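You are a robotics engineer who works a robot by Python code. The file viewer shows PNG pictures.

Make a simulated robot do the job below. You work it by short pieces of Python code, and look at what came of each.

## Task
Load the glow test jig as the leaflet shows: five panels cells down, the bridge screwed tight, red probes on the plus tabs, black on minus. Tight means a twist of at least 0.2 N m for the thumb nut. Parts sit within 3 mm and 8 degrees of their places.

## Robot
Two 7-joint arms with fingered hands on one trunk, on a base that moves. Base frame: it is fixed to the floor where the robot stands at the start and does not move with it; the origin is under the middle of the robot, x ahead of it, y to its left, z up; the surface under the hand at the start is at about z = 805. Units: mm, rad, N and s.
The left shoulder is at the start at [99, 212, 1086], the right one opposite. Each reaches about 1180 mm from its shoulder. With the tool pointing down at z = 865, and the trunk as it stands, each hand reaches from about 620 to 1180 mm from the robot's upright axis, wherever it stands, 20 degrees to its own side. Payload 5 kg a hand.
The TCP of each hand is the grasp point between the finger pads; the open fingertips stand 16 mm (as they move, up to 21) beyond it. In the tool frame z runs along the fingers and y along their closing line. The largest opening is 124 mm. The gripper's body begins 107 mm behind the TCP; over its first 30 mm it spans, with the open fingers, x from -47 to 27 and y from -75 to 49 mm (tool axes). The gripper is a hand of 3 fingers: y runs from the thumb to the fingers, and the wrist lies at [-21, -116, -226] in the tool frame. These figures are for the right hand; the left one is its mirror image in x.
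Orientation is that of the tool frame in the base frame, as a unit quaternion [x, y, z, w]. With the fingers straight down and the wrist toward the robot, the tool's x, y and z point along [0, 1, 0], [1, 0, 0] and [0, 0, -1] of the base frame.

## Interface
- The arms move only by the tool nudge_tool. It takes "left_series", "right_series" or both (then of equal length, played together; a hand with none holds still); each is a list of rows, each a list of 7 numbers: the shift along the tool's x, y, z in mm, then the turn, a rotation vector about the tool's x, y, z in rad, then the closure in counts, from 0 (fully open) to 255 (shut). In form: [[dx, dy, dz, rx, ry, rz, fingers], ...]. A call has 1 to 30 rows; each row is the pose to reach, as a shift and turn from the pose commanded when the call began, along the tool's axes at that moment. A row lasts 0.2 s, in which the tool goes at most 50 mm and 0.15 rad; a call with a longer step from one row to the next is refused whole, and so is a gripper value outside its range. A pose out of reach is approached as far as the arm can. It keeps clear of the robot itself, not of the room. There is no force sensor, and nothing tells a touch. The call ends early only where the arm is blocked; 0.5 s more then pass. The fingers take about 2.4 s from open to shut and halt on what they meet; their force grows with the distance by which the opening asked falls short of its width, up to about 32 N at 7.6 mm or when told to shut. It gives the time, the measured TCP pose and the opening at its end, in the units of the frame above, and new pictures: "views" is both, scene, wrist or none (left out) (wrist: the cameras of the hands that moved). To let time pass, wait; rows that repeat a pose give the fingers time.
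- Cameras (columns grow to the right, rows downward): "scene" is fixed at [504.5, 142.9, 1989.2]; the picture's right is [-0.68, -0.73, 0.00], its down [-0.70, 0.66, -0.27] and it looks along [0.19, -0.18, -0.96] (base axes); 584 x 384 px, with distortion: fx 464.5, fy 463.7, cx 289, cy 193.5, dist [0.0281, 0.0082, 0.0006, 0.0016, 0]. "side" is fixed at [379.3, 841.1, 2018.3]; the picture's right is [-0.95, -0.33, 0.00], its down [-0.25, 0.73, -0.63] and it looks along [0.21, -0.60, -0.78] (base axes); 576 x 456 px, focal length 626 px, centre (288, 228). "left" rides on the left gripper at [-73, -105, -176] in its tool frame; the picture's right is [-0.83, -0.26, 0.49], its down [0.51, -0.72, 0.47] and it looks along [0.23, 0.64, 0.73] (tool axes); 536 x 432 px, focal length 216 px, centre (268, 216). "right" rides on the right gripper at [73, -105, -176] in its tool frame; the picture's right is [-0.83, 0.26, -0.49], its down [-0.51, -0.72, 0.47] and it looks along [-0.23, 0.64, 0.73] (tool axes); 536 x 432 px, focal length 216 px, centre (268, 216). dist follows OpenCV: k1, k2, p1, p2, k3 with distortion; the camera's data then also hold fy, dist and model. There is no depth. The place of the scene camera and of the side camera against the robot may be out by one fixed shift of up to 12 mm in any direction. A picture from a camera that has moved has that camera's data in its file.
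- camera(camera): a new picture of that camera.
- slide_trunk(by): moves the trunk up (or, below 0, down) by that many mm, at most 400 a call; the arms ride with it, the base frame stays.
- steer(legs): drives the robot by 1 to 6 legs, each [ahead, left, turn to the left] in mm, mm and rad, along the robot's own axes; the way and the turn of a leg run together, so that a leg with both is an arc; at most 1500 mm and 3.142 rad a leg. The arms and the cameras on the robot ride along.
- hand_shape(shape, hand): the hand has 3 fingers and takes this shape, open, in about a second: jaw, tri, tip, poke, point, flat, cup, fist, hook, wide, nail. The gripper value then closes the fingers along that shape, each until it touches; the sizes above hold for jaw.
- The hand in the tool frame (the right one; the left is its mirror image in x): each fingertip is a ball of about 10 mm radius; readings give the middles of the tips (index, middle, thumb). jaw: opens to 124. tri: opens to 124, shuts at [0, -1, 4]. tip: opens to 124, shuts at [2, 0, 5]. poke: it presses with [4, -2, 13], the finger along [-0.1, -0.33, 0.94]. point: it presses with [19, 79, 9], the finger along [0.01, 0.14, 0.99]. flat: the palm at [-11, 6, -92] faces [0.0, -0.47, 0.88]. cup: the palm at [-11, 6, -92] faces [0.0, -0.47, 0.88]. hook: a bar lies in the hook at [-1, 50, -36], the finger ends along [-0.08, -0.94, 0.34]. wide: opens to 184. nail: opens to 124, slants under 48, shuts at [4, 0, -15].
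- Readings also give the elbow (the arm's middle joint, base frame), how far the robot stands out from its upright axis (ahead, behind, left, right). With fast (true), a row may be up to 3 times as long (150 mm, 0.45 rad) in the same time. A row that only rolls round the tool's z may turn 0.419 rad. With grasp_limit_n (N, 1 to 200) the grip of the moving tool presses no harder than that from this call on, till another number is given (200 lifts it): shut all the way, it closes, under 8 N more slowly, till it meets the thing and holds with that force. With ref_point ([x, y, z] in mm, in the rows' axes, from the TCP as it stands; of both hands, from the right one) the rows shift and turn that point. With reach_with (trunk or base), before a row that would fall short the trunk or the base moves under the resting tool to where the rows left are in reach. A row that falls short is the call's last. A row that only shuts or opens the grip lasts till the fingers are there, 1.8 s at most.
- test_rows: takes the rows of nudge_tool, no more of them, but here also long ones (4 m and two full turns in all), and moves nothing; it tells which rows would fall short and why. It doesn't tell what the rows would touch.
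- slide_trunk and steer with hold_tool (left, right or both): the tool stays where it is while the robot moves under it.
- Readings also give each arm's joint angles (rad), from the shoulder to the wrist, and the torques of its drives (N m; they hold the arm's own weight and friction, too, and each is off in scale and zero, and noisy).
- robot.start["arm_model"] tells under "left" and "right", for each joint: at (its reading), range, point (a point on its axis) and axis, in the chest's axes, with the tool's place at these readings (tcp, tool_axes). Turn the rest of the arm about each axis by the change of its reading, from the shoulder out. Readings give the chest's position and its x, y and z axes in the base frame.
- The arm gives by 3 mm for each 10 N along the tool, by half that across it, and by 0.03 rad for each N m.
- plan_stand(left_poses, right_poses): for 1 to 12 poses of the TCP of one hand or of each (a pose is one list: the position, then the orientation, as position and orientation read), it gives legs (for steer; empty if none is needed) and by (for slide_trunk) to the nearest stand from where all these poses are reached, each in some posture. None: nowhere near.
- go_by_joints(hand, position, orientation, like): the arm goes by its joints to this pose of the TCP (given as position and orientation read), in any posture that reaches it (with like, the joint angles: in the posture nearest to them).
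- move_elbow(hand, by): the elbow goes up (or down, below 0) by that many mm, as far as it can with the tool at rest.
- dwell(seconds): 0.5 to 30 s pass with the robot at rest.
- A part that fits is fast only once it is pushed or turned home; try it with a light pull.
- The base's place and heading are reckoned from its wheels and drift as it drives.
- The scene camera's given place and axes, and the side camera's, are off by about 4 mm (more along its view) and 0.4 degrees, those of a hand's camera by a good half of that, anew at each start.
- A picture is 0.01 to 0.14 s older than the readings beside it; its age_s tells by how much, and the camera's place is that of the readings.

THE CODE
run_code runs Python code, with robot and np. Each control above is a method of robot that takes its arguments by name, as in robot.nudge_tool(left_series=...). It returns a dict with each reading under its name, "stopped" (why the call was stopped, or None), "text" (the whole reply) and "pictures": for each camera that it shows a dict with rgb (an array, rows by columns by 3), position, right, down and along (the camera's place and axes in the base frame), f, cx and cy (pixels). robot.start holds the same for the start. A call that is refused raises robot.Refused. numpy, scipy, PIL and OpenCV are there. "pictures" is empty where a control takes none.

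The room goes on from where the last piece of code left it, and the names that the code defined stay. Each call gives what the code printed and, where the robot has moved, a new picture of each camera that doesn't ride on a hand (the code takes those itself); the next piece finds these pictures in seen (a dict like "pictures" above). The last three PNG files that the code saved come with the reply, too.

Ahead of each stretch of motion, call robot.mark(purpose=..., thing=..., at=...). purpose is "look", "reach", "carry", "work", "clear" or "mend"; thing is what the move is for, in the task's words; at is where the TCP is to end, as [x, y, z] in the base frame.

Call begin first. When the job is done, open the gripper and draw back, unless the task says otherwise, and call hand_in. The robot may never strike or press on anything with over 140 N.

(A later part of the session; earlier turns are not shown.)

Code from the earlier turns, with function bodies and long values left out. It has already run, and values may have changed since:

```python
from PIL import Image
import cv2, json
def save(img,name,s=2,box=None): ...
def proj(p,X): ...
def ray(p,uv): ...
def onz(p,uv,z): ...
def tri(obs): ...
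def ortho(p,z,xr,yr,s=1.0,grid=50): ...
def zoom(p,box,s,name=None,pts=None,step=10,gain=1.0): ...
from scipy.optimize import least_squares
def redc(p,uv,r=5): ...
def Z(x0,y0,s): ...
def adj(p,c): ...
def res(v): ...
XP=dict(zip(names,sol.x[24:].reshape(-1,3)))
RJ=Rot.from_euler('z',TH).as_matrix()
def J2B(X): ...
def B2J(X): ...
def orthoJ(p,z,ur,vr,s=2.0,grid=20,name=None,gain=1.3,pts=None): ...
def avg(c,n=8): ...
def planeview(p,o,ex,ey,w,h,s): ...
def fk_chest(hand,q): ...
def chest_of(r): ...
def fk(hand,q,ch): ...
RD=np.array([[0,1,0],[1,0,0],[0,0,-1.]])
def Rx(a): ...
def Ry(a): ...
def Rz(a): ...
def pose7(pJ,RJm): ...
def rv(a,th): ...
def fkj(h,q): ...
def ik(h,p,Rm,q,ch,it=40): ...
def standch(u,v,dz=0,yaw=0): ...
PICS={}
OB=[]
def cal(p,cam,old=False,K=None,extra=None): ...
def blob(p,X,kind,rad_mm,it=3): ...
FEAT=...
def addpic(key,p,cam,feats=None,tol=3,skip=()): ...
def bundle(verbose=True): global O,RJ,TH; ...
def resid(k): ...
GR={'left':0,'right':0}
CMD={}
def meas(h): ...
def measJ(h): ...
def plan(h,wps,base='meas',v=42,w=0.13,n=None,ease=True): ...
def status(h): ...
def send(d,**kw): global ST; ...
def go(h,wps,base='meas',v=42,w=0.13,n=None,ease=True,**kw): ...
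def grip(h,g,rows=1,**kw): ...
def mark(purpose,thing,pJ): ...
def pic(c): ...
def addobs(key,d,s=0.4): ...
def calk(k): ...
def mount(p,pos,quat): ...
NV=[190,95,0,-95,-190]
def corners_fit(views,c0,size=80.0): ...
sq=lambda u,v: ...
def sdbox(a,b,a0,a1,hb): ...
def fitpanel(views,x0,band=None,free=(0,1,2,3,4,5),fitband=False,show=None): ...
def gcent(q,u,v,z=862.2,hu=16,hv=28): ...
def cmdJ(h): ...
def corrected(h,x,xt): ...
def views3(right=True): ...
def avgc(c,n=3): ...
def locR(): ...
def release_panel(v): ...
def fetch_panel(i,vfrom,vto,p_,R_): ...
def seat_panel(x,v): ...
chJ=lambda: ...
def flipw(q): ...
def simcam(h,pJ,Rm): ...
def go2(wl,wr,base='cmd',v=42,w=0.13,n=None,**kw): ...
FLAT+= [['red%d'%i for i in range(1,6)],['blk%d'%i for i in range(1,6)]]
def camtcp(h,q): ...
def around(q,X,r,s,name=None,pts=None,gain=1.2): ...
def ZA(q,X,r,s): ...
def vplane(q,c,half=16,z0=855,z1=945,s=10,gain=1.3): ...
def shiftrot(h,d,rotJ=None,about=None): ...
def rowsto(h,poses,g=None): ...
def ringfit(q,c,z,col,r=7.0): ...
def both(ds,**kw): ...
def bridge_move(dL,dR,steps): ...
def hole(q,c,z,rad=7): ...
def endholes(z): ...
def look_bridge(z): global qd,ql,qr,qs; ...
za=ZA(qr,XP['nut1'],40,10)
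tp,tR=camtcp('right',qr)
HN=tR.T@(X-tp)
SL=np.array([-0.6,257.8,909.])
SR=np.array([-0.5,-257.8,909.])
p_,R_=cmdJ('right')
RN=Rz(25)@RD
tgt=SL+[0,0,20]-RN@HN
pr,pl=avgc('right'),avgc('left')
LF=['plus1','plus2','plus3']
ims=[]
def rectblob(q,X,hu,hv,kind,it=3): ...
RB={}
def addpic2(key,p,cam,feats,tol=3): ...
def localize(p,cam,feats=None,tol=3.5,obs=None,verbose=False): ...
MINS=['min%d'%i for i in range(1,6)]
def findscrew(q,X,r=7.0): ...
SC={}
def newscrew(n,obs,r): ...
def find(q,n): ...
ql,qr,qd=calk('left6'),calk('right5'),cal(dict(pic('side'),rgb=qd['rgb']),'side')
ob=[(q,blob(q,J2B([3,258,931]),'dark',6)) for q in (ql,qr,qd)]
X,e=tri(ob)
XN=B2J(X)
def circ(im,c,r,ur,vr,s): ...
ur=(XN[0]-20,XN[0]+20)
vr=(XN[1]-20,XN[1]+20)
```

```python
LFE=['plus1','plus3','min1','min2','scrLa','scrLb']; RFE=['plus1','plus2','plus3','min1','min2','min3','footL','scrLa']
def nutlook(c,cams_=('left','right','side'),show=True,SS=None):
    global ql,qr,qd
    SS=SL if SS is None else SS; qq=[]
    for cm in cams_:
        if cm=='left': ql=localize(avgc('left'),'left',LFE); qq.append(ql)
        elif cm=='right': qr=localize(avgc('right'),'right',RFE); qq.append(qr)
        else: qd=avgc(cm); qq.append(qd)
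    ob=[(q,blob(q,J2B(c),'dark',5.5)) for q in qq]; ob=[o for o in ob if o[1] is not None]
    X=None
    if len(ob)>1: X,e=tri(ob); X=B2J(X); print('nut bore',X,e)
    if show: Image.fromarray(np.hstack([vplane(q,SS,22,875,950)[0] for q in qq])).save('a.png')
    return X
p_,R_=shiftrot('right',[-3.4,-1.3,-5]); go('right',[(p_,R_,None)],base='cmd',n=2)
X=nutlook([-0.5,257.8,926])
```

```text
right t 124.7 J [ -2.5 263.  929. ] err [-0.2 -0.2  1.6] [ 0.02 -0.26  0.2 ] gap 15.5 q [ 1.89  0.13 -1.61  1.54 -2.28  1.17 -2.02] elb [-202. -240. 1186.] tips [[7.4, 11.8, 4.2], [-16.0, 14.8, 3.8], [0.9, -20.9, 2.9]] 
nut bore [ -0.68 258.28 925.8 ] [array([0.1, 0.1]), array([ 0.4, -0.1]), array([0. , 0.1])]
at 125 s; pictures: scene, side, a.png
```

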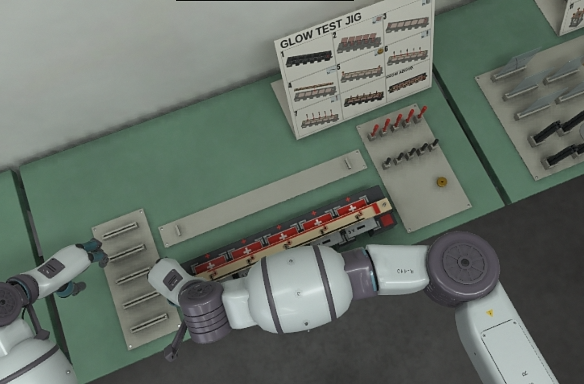

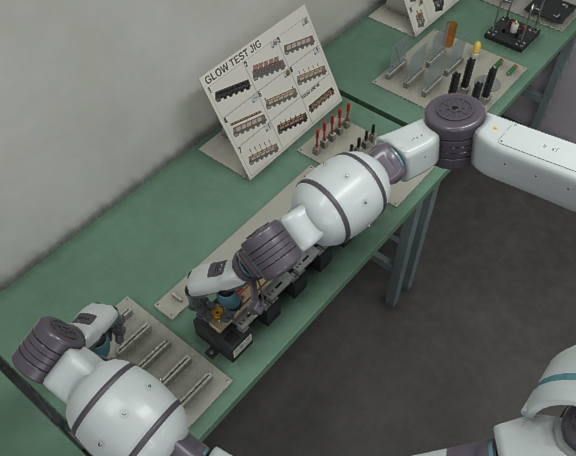

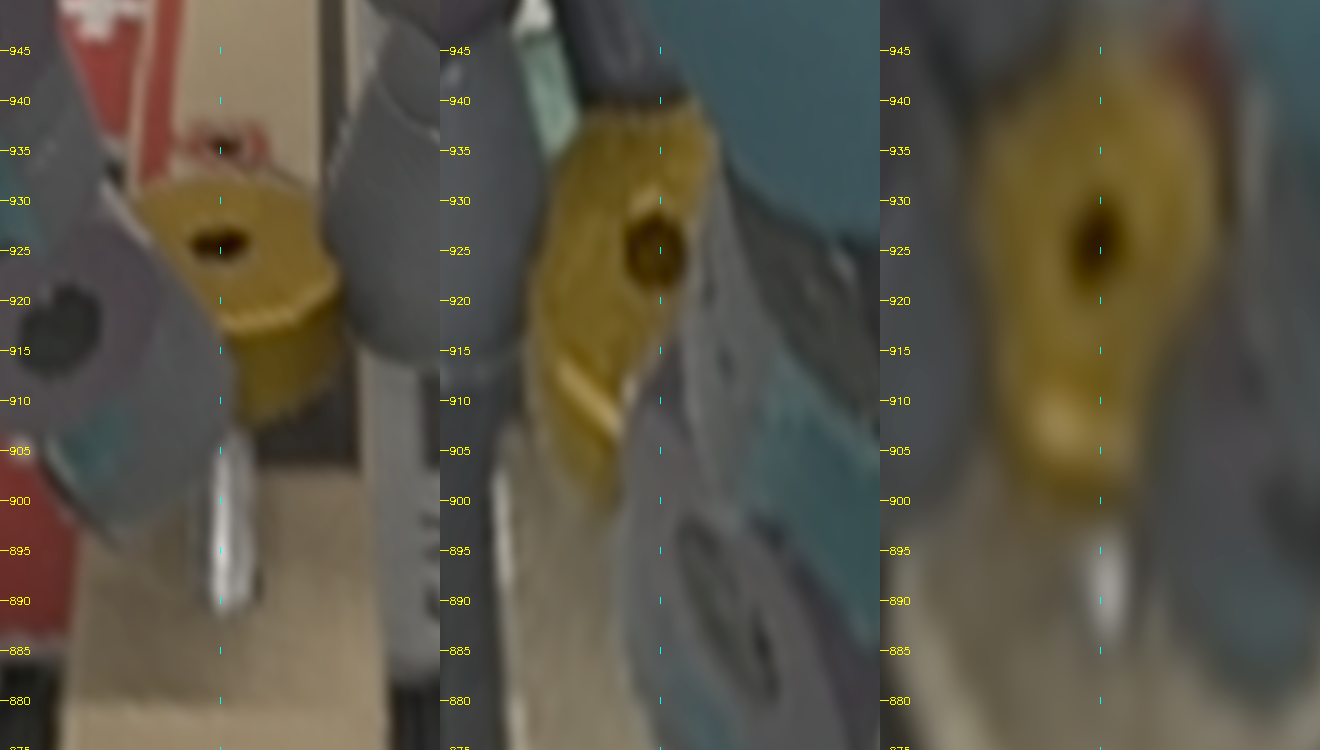

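```python
p_,R_=shiftrot('right',[-0.3,-0.5,0]); mark('carry','thumb nut',p_-[0,0,6])
send({'right':rowsto('right',[(p_-[0,0,d],R_) for d in (1.5,3.5,6)])})
X=nutlook([-0.8,257.8,920.5])
```

```text
right t 125.5 J [ -1.8 264.4 923.5] err [0.8 1.7 2.1] [ 0.06 -0.15  0.2 ] gap 15.5 q [ 1.89  0.13 -1.62  1.53 -2.28  1.17 -2.02] elb [-204. -236. 1185.] tips [[7.4, 11.8, 4.2], [-16.0, 14.8, 3.8], [0.9, -20.9, 2.9]] 
nut bore [ -0.9  258.07 920.59] [array([0. , 0.2]), array([ 0.2, -0.3]), array([ 0.1, -0. ])]
at 125 s; pictures: scene, side, a.png
```

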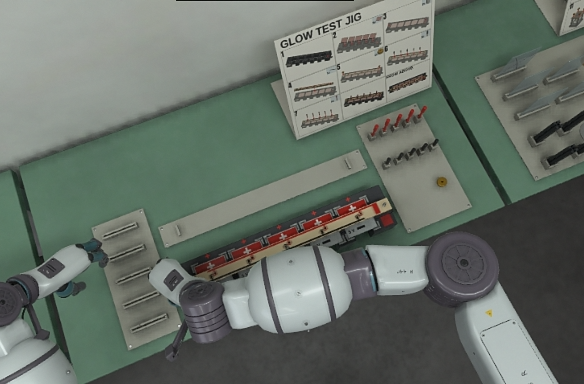

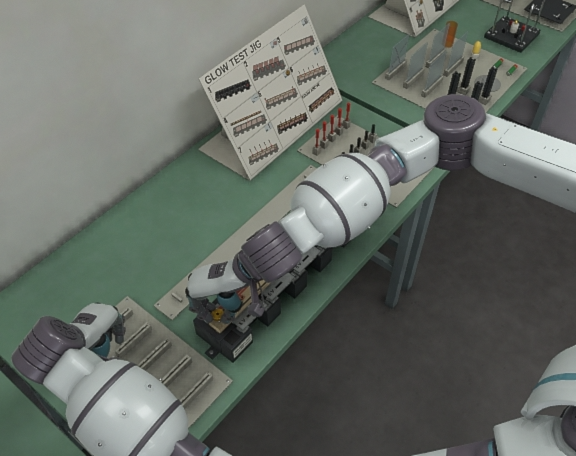

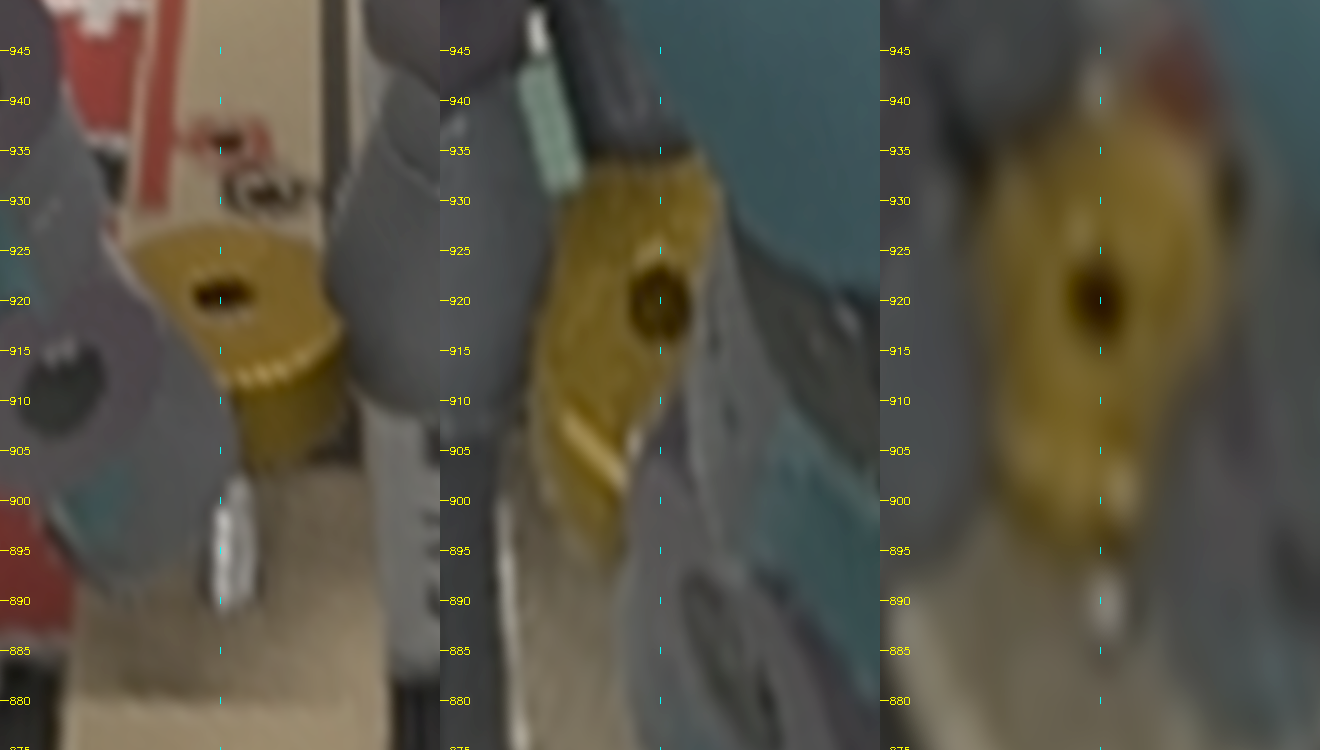

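```python
p_,R_=cmdJ('right'); mark('carry','thumb nut',p_-[0,0,4])
send({'right':rowsto('right',[(p_-[0,0,d],R_) for d in (2,4)])})
X=nutlook([-0.8,257.8,918])
```

```text
right t 126.1 J [ -2.  262.5 919.5] err [ 0.6 -0.1  2.1] [ 0.06 -0.15  0.2 ] gap 15.5 q [ 1.88  0.13 -1.62  1.53 -2.29  1.16 -2.02] elb [-200. -236. 1183.] tips [[7.4, 11.8, 4.2], [-16.0, 14.8, 3.8], [0.9, -20.9, 2.9]] 
nut bore [ -0.54 257.86 915.65] [array([0.3, 0.1]), array([ 0.5, -0.1]), array([-0.,  0.])]
at 126 s; pictures: scene, side, a.png
```

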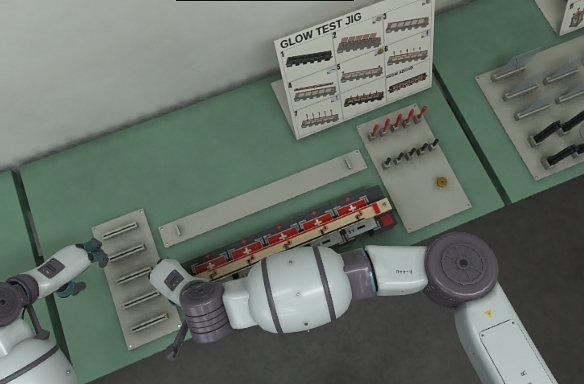

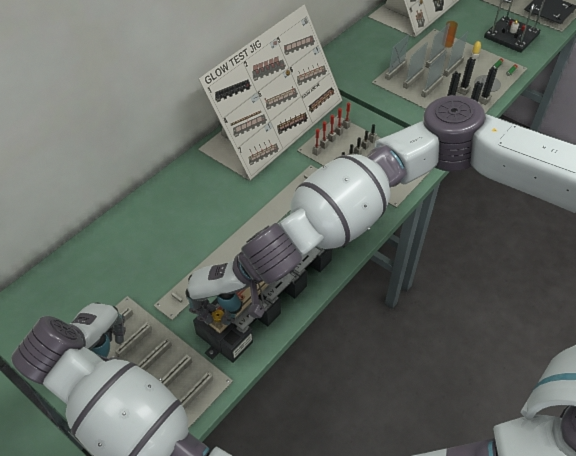

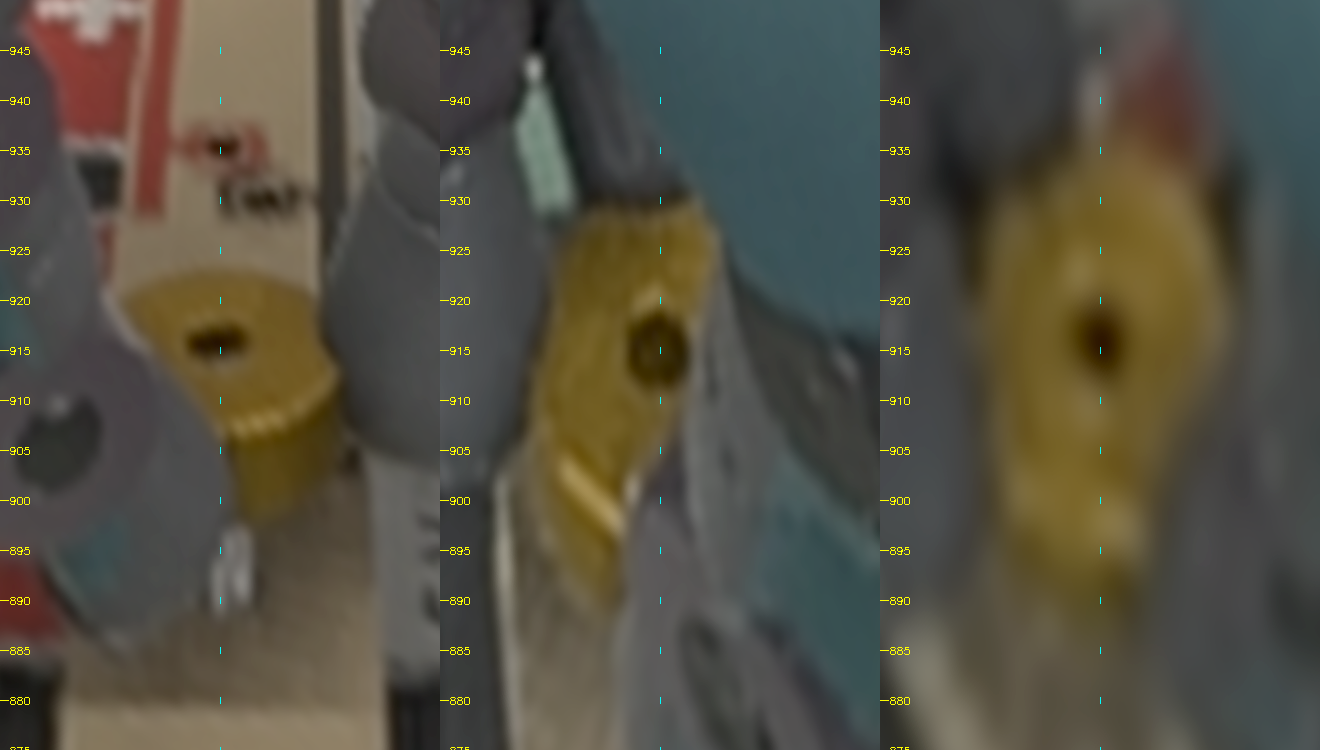

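```python
Image.fromarray(np.hstack([around(avgc('scene',6),XP['nut1'],20,14,None,None,1.0),around(avgc('side',6),XP['nut1'],20,14,None,None,1.0)])).save('b.png')
p_,R_=cmdJ('right'); mark('carry','thumb nut',p_-[0,0,4])
send({'right':rowsto('right',[(p_-[0,0,d],R_) for d in (2,4)])})
X=nutlook([-0.8,257.8,913])
```

```text
right t 126.9 J [ -1.5 264.  914.8] err [1.1 1.3 1.4] [ 0.06 -0.15  0.2 ] gap 15.6 q [ 1.88  0.13 -1.62  1.53 -2.29  1.16 -2.02] elb [-201. -233. 1180.] tips [[7.4, 11.8, 4.2], [-16.0, 14.8, 3.8], [0.9, -20.9, 2.9]] 
nut bore [ -0.65 257.68 911.52] [array([-0.1, -0.1]), array([0.4, 0. ]), array([-0. ,  0.2])]
at 127 s; pictures: scene, side, b.png, a.png
```

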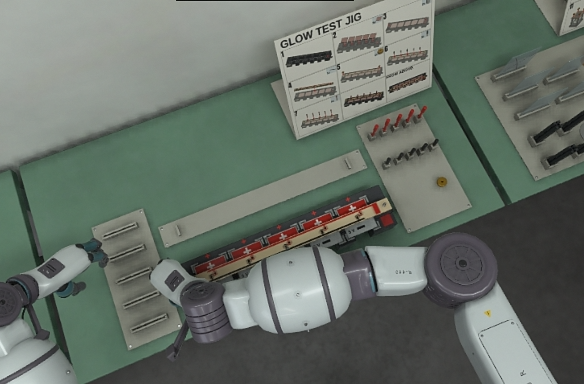

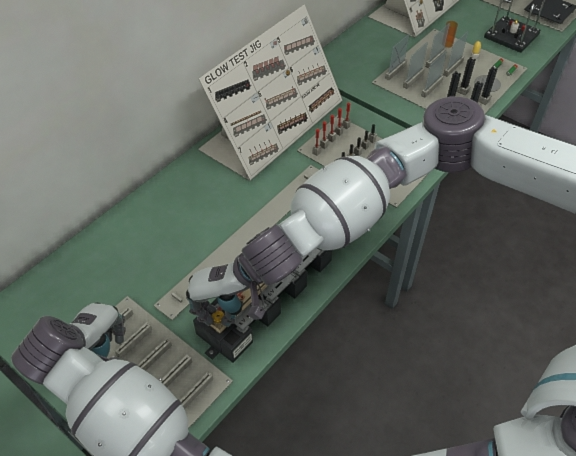

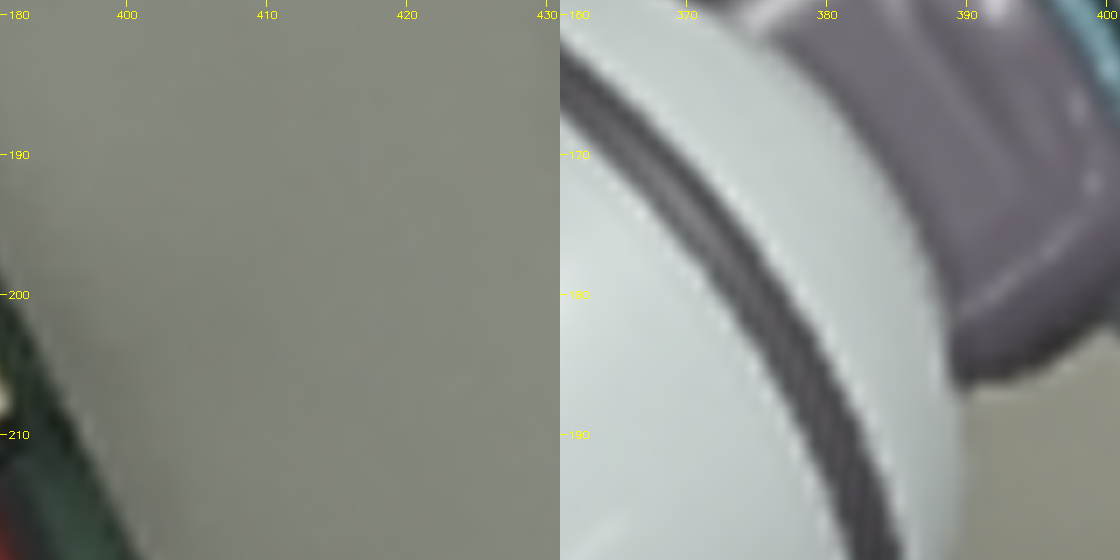

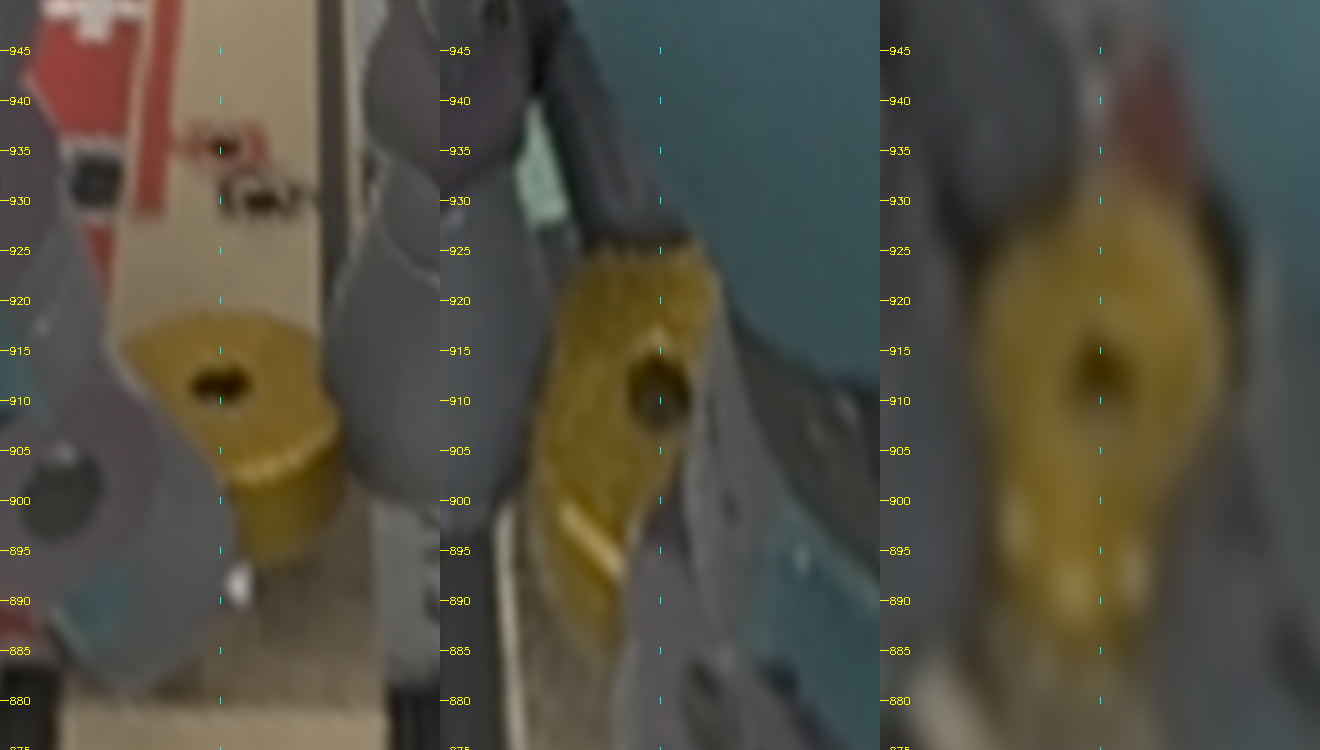

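```python
p_,R_=cmdJ('right'); mark('carry','thumb nut',p_-[0,0,3.5])
send({'right':rowsto('right',[(p_-[0,0,d],R_) for d in (2,3.5)])})
X=nutlook([-0.8,257.8,909.5])
```

```text
right t 127.8 J [ -1.7 264.4 911.4] err [0.9 1.7 1.5] [ 0.02 -0.26  0.2 ] gap 14.9 q [ 1.88  0.13 -1.63  1.53 -2.3   1.16 -2.02] elb [-202. -233. 1174.] tips [[8.8, 13.5, 4.7], [-14.9, 15.2, 5.2], [0.0, -20.7, 2.4]] 
nut bore [ -0.54 258.74 910.63] [array([-0.4, -0.2]), array([-0.4,  0.1])]
at 128 s; pictures: scene, side, a.png
```

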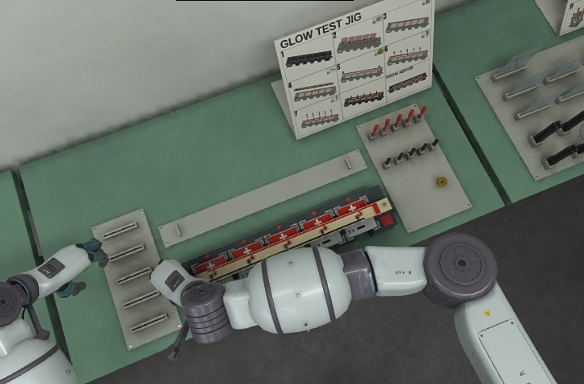

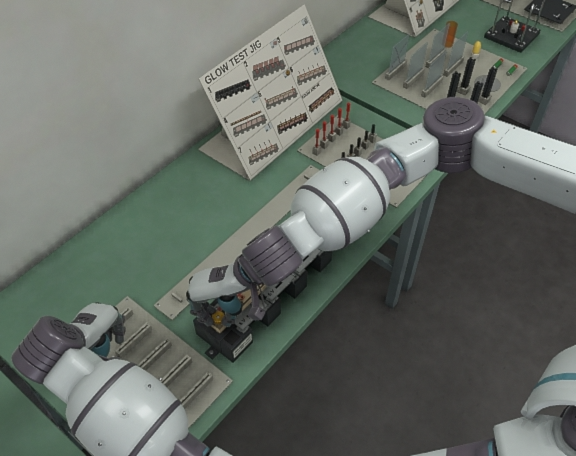

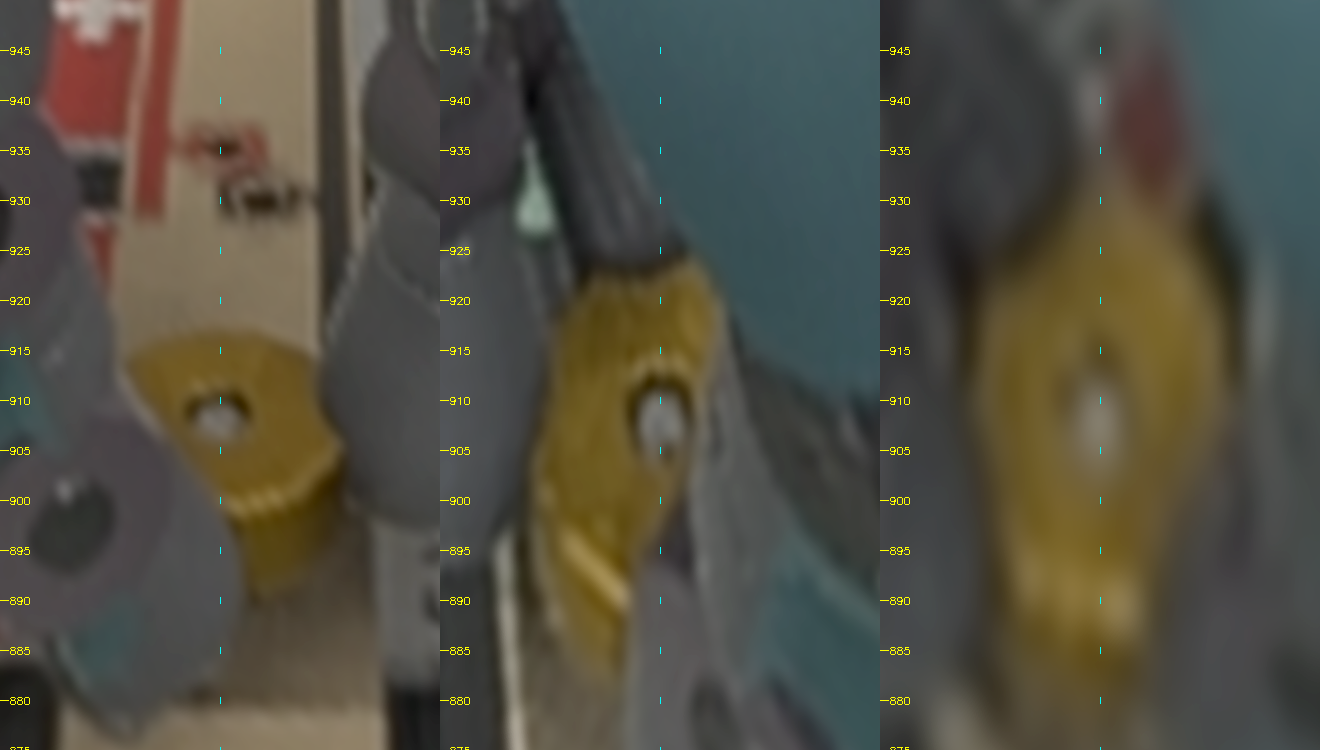

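```python
def rollrows(h,ang,ref,dz=0.0,step=0.40,g=None):
    n=int(np.ceil(abs(ang)/step))+1; wt=np.ones(n); wt[0]=wt[-1]=0.5; t=np.cumsum(wt)/wt.sum(); g=GR[h] if g is None else g
    rows=[[0,0,float(dz*k),0,0,float(ang*k),int(g)] for k in t]
    p0,R0=CMD[h]; ref=np.array(ref,float); R1=R0@rv([0,0,1.],ang); p1=p0+R0@(ref+[0,0,dz])-R1@ref
    return rows,(p1,R1),g
REFR=[-4.6,-1.0,0]
for a in (80,95,110):
    print(a,robot.test_rows(right_series=rollrows('right',np.radians(a),REFR,1.0)[0],ref_point=REFR)['text'][:300])
```

```text
80 every row is in reach
right fingertips at the last pose, as now bent (base frame): [[746.0, 249.0, 905.0], [724.0, 240.0, 905.0], [729.0, 279.0, 907.0]]
95 every row is in reach
right fingertips at the last pose, as now bent (base frame): [[743.0, 245.0, 905.0], [719.0, 242.0, 905.0], [734.0, 279.0, 907.0]]
110 every row is in reach
right fingertips at the last pose, as now bent (base frame): [[739.0, 242.0, 905.0], [715.0, 245.0, 905.0], [739.0, 277.0, 907.0]]
at 128 s; pictures: scene, side
```

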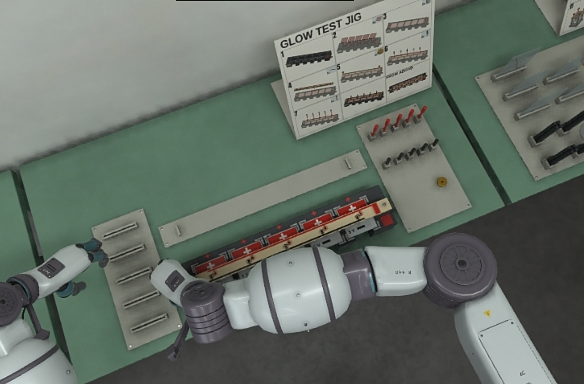

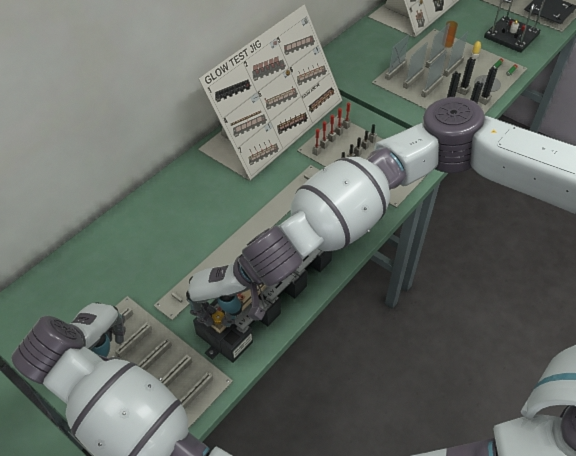

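```python
mark('clear','thumb nut',cmdJ('right')[0]+[0,0,40]); grip('right',170)
X=nutlook([-0.8,257.8,909.5],('left','side'))
CMD['right']=(CMD['right'][0]+RJ@[0,0.6,1.3],CMD['right'][1])
pR,RR_=cmdJ('right'); n2=B2J(XP['nut2']); tgt=np.array([n2[0]+0.5,n2[1]+3.5,819.6])
REFL=np.array([3.8,-1.0,0]); YL=90
def atnut(S,ref,yaw,z): Rm=Rz(yaw)@RD; p=np.array([S[0],S[1],0])-Rm@np.array([ref[0],ref[1],0]); p[2]=z; return p,Rm
pl_,Rl_=atnut(SL,REFL,YL,945)
wr=[(pR+[0,0,40],RR_,170),([0,170,985],Rz(15)@RD,170),([8,-400,965],RD,170),(tgt+[0,2,70],RD,172),(tgt,RD,175)]
wl=[([110,450,950],Rz(-30)@RD,165),([70,400,985],Rz(15)@RD,165),([10,280,975],Rz(70)@RD,168),(pl_,Rl_,170)]
N=max(len(plan('left',wl,'cmd')[0]),len(plan('right',wr,'cmd')[0])); a=plan('left',wl,'cmd',n=N); b=plan('right',wr,'cmd',n=N); print(N,len(a[0]),len(b[0]))
print(robot.test_rows(left_series=a[0],right_series=b[0])['text'][:400])
def pathof(h,rows): return np.array([B2J(CMD[h][0]+CMD[h][1]@r[:3]) for r in rows])
print(np.round(np.c_[pathof('left',a[0]),pathof('right',b[0])]))
```

```text
right t 129.3 J [ -1.9 263.8 910.3] err [0.7 1.2 0.4] [ 0.06 -0.15  0.2 ] gap 41.2 q [ 1.88  0.13 -1.63  1.53 -2.3   1.16 -2.02] elb [-207. -236. 1177.] tips [[8.2, 29.3, 4.8], [-15.3, 30.2, 4.7], [-0.2, -32.0, 3.0]] 
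22 22 22
every row is in reach
left fingertips at the last pose, as now bent (base frame): [[752.0, 286.0, 940.0], [730.0, 294.0, 941.0], [721.0, 226.0, 942.0]]
right fingertips at the last pose, as now bent (base frame): [[527.0, -410.0, 814.0], [519.0, -433.0, 814.0], [466.0, -397.0, 816.0]]
[[ 111.  450.  914.   -3.  263.  939.]
 [ 111.  450.  928.   -2.  252.  965.]
 [ 110.  450.  940.   -1.  207.  981.]
 [ 110.  450.  950.    0.  161.  985.]
 [ 108.  448.  957.    1.  120.  985.]
 [ 104.  443.  965.    2.   76.  985.]
 [  98.  436.  972.    2.   31.  984.]
 [  90.  426.  978.    3.  -14.  984.]
 [  82.  416.  982.    3.  -60.  983.]
 [  74.  406.  985.    3. -107.  982.]
 [  67.  395.  985.    4. -152.  981.]
 [  59.  382.  985.    4. -196.  979.]
 [  50.  366.  984.    5. -239.  978.]
 [  41.  349.  983.    5. -280.  975.]
 [  33.  332.  982.    6. -318.  973.]
 [  25.  314.  980.    6. -352.  970.]
 [  18.  299.  979.    7. -383.  967.]
 [  12.  286.  976.    8. -411.  960.]
 [   9.  276.  973.   10. -437.  922.]
 [   6.  268.  964.   10. -447.  880.]
 [   4.  261.  951.   10. -448.  839.]
 [   3.  259.  945.   10. -448.  820.]]
at 129 s; pictures: scene, side, a.png
```

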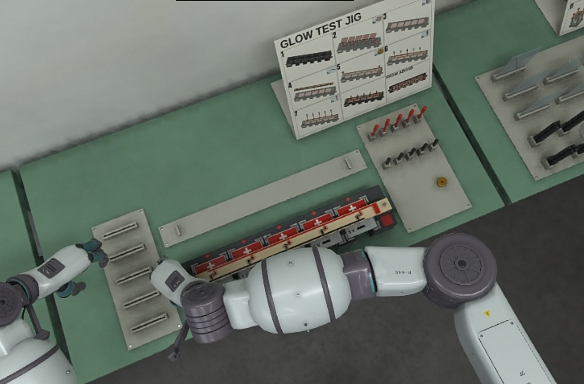

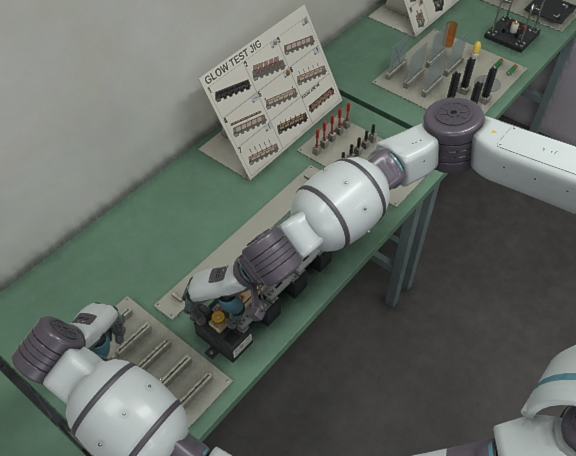

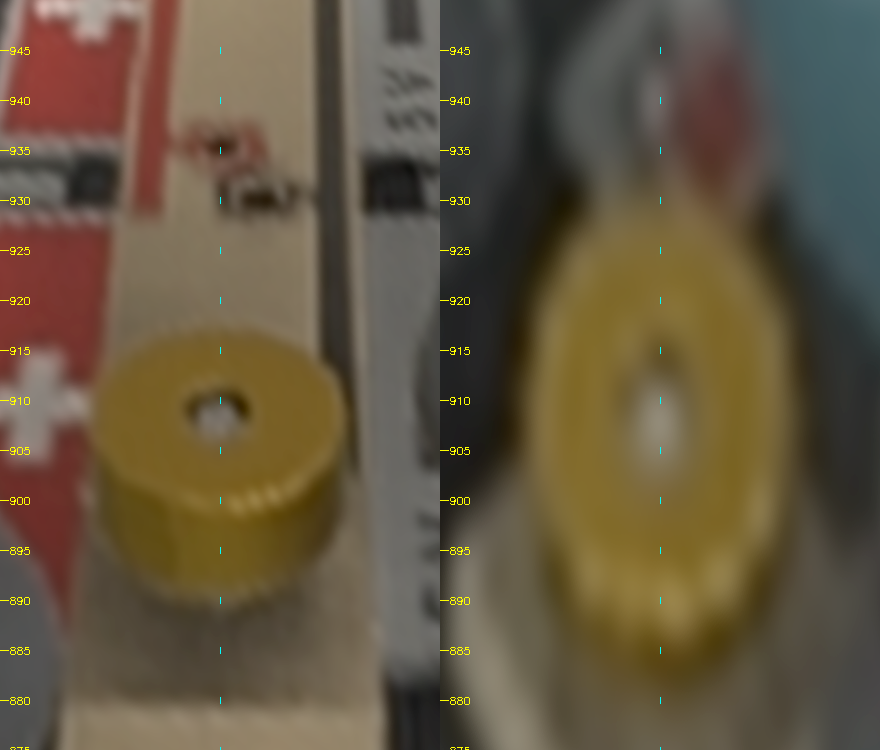

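```python
mark('reach','thumb nut',tgt)
go2(wl,wr,v=38)
grip('right',255,rows=2,grasp_limit_n=14)
pr=avgc('right'); save(pr['rgb'],'r.png'); pl=avgc('left'); save(pl['rgb'],'l.png')
qr=localize(pr,'right',['footR','redsq','min5'],verbose=True); around(qr,XP['nut2'],40,10,'a.png',XP['nut2']);
```

```text
left t 135.3 J [  1.9 257.6 945.8] err [-1.3 -1.2  0.8] [ 0.38 -0.17  0.27] gap 42.8 q [ 1.94  0.69 -1.62  1.68  1.12 -2.02  2.5 ] elb [-289.  491. 1213.] tips [[-9.6, 30.8, 5.1], [15.3, 31.5, 5.3], [-0.1, -31.6, 3.5]] 
right t 135.3 J [  10.2 -448.5  821.1] err [-0.1 -0.3  1.5] [ 0.35 -0.1   0.15] gap 40.2 q [ 1.75  1.22 -1.66  1.71 -2.18  0.72 -2.35] elb [-481. -646. 1194.] tips [[9.0, 29.5, 4.7], [-15.3, 30.2, 4.7], [0.2, -30.6, 2.9]] 
right t 136.2 J [   9.1 -446.9  821.9] err [-1.2  1.2  2.3] [0.36 0.31 0.15] gap 23.0 q [ 1.75  1.22 -1.66  1.71 -2.18  0.72 -2.35] elb [-481. -646. 1194.] tips [[9.0, 19.3, 4.3], [-15.0, 18.8, 4.9], [0.3, -25.1, 3.9]] 
loc [-0.7  0.1 -0.4 -0.2 -2.2 -0.3] {'footR': [0.0, -0.0]}
at 136 s; pictures: scene, side, r.png, l.png, a.png
```

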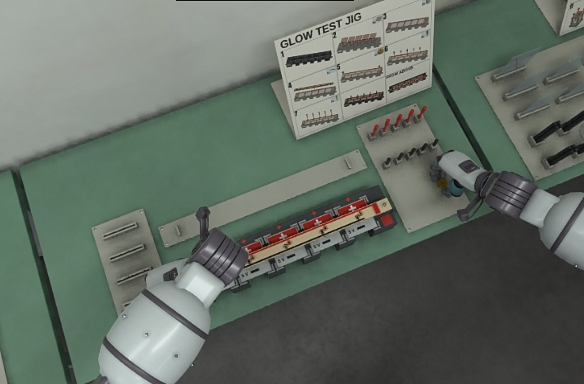

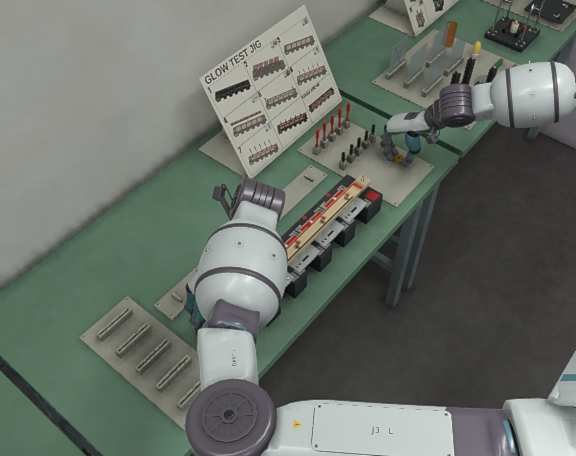

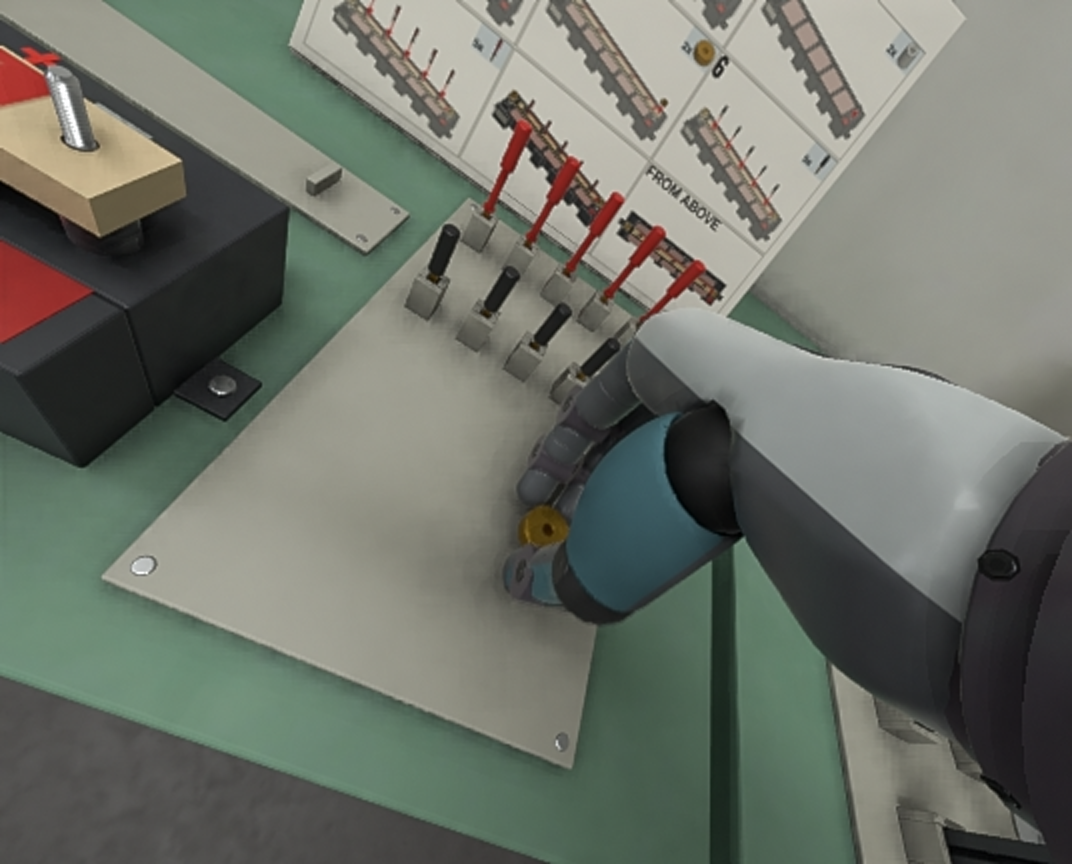

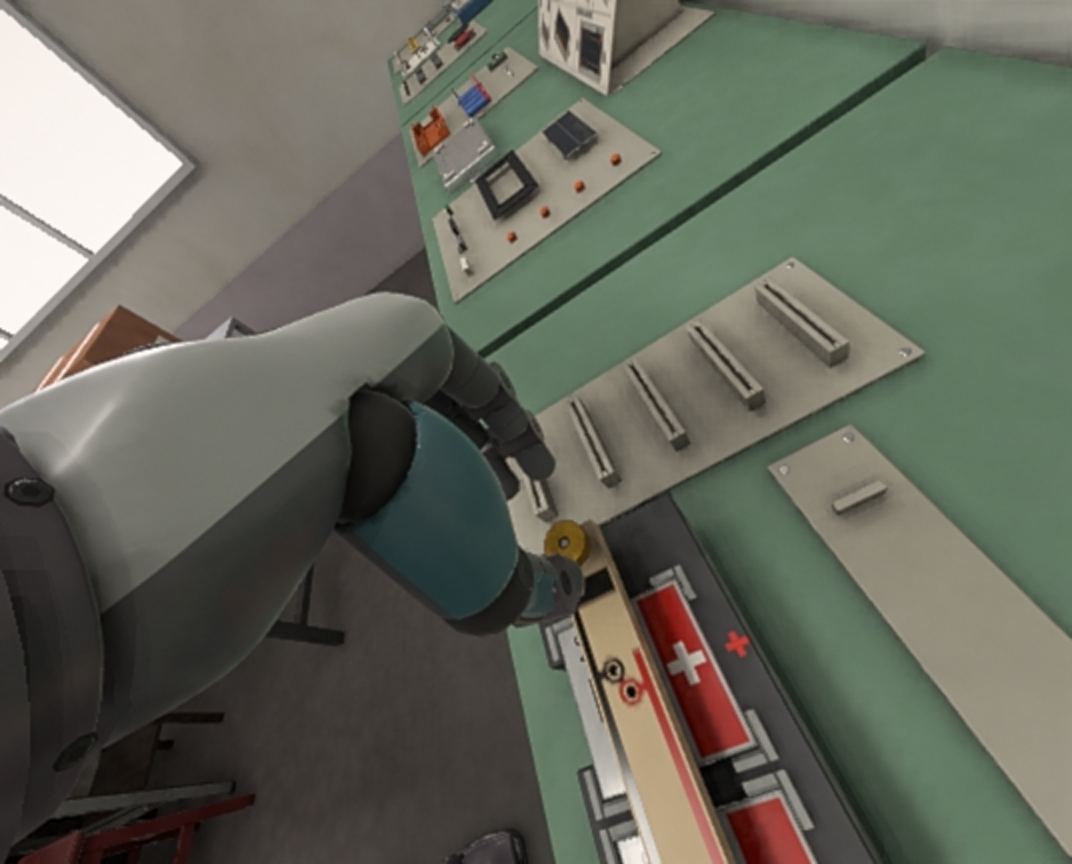

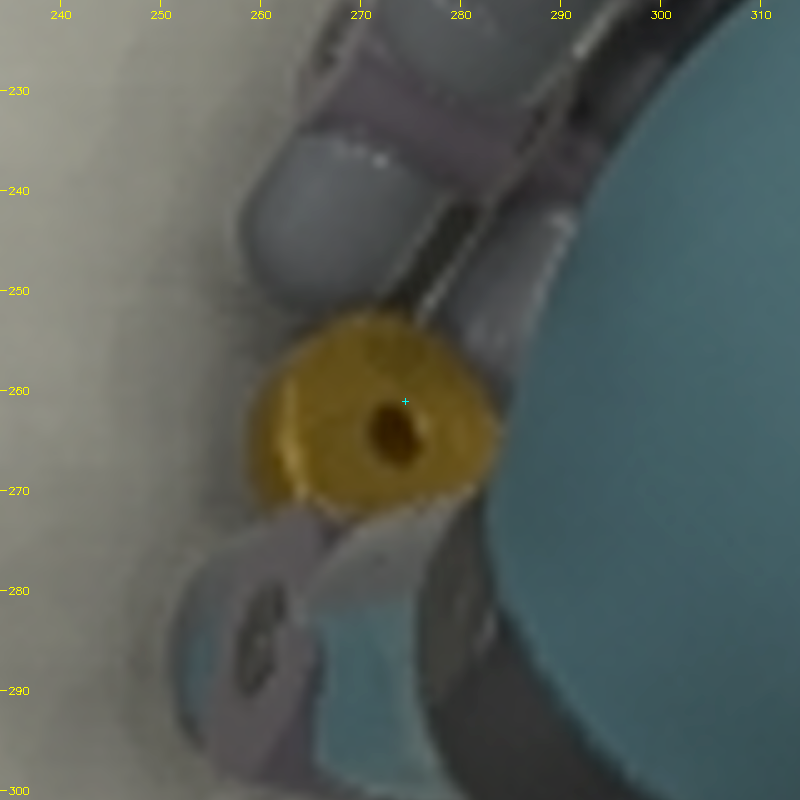

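```python
p_,R_=cmdJ('right'); send({'right':rowsto('right',[(p_+[0,0,1.0],R_,255)]*3)})
pr=avgc('right'); qr=localize(pr,'right',['footR'],verbose=True); around(qr,XP['nut2'],40,10,'a.png',XP['nut2'])
uv=blob(qr,J2B([7,-452,818.4]),'dark',6); tp,tR=camtcp('right',qr); X=B2J(onz(qr,uv,818.4)); HN=tR.T@(X-tp); print('top of nut in tool',HN,X,tp,uv)
```

```text
right t 137.2 J [   8.8 -447.   821.9] err [-1.4  1.1  1.3] [0.38 0.15 0.15] gap 11.9 q [ 1.75  1.23 -1.66  1.71 -2.18  0.72 -2.35] elb [-484. -649. 1193.] tips [[8.4, 12.8, 4.3], [-15.4, 15.2, 4.6], [0.3, -20.5, 3.7]] 
no landmarks
top of nut in tool [-5.34 -0.94  3.13] [   7.53 -453.73  818.4 ] [   8.46 -448.41  821.55] [273.95 264.18]
at 137 s; pictures: scene, side, a.png
```

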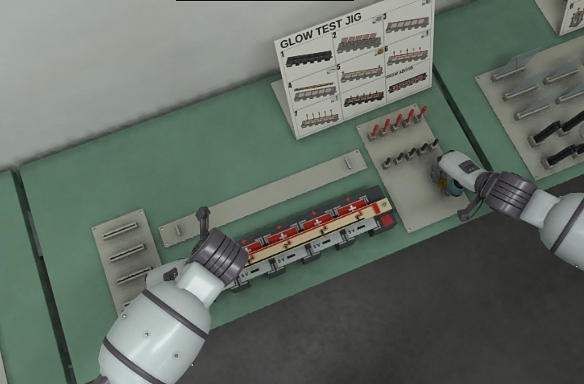

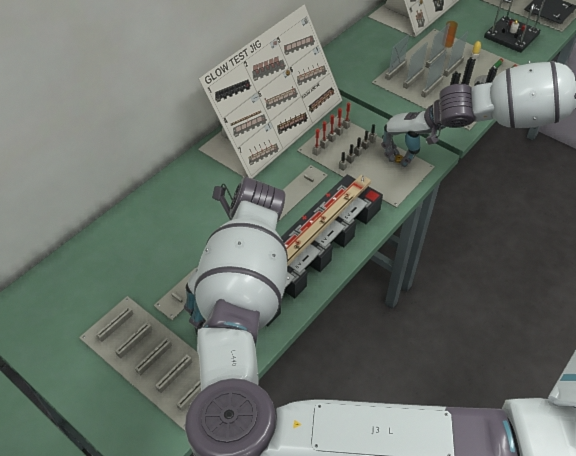

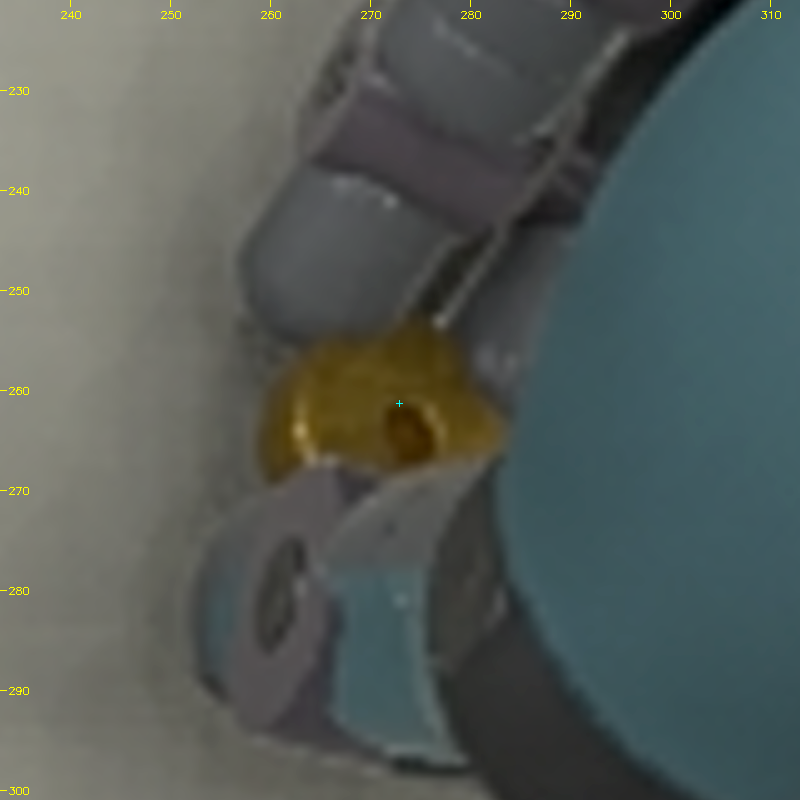

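```python
p_,R_=cmdJ('right'); RN=Rz(15)@RD
tgt=SR+[0,0,19.5]-RN@np.array([-4.8,-0.3,3.2]); print(tgt); mark('carry','thumb nut',tgt-[0,0,20])
go('right',[(p_+[0,0,45],R_,255),([5,-380,935],Rz(6)@RD,None),(tgt+[0,-8,22],RN,None),(tgt,RN,None)],base='cmd')
RFE=['plus3','plus4','plus5','min3','min4','min5','redsq','footR']
qr=localize(avgc('right'),'right',RFE,verbose=True); save(qr['rgb'],'r.png')
X=nutlook([-0.5,-257.8,928.5],('right','side','scene'),SS=SR)
```

```text
[  -1.45 -253.09  931.7 ]
right t 139.3 J [  -1.4 -252.5  932.1] err [0.  0.6 0.4] [0.11 0.2  0.09] gap 10.7 q [ 1.86  1.08 -1.58  1.93 -2.13  0.95 -2.38] elb [-417. -613. 1213.] tips [[9.0, 13.8, 4.6], [-15.4, 15.2, 4.6], [0.3, -20.5, 3.7]] 
loc [-0.8 -0.2 -0.3  0.9 -1.7  0.3] {'plus3': [-0.0, -0.0], 'plus4': [-0.1, 0.0], 'plus5': [-0.1, 0.0], 'min3': [0.1, -0.0], 'min4': [-0.1, -0.1], 'min5': [0.2, 0.0], 'redsq': [0.0, 0.0]}
nut bore [  -2.49 -257.84  927.17] [array([-0.2,  0.1]), array([-0. , -0.1])]
at 139 s; pictures: scene, side, r.png, a.png
```

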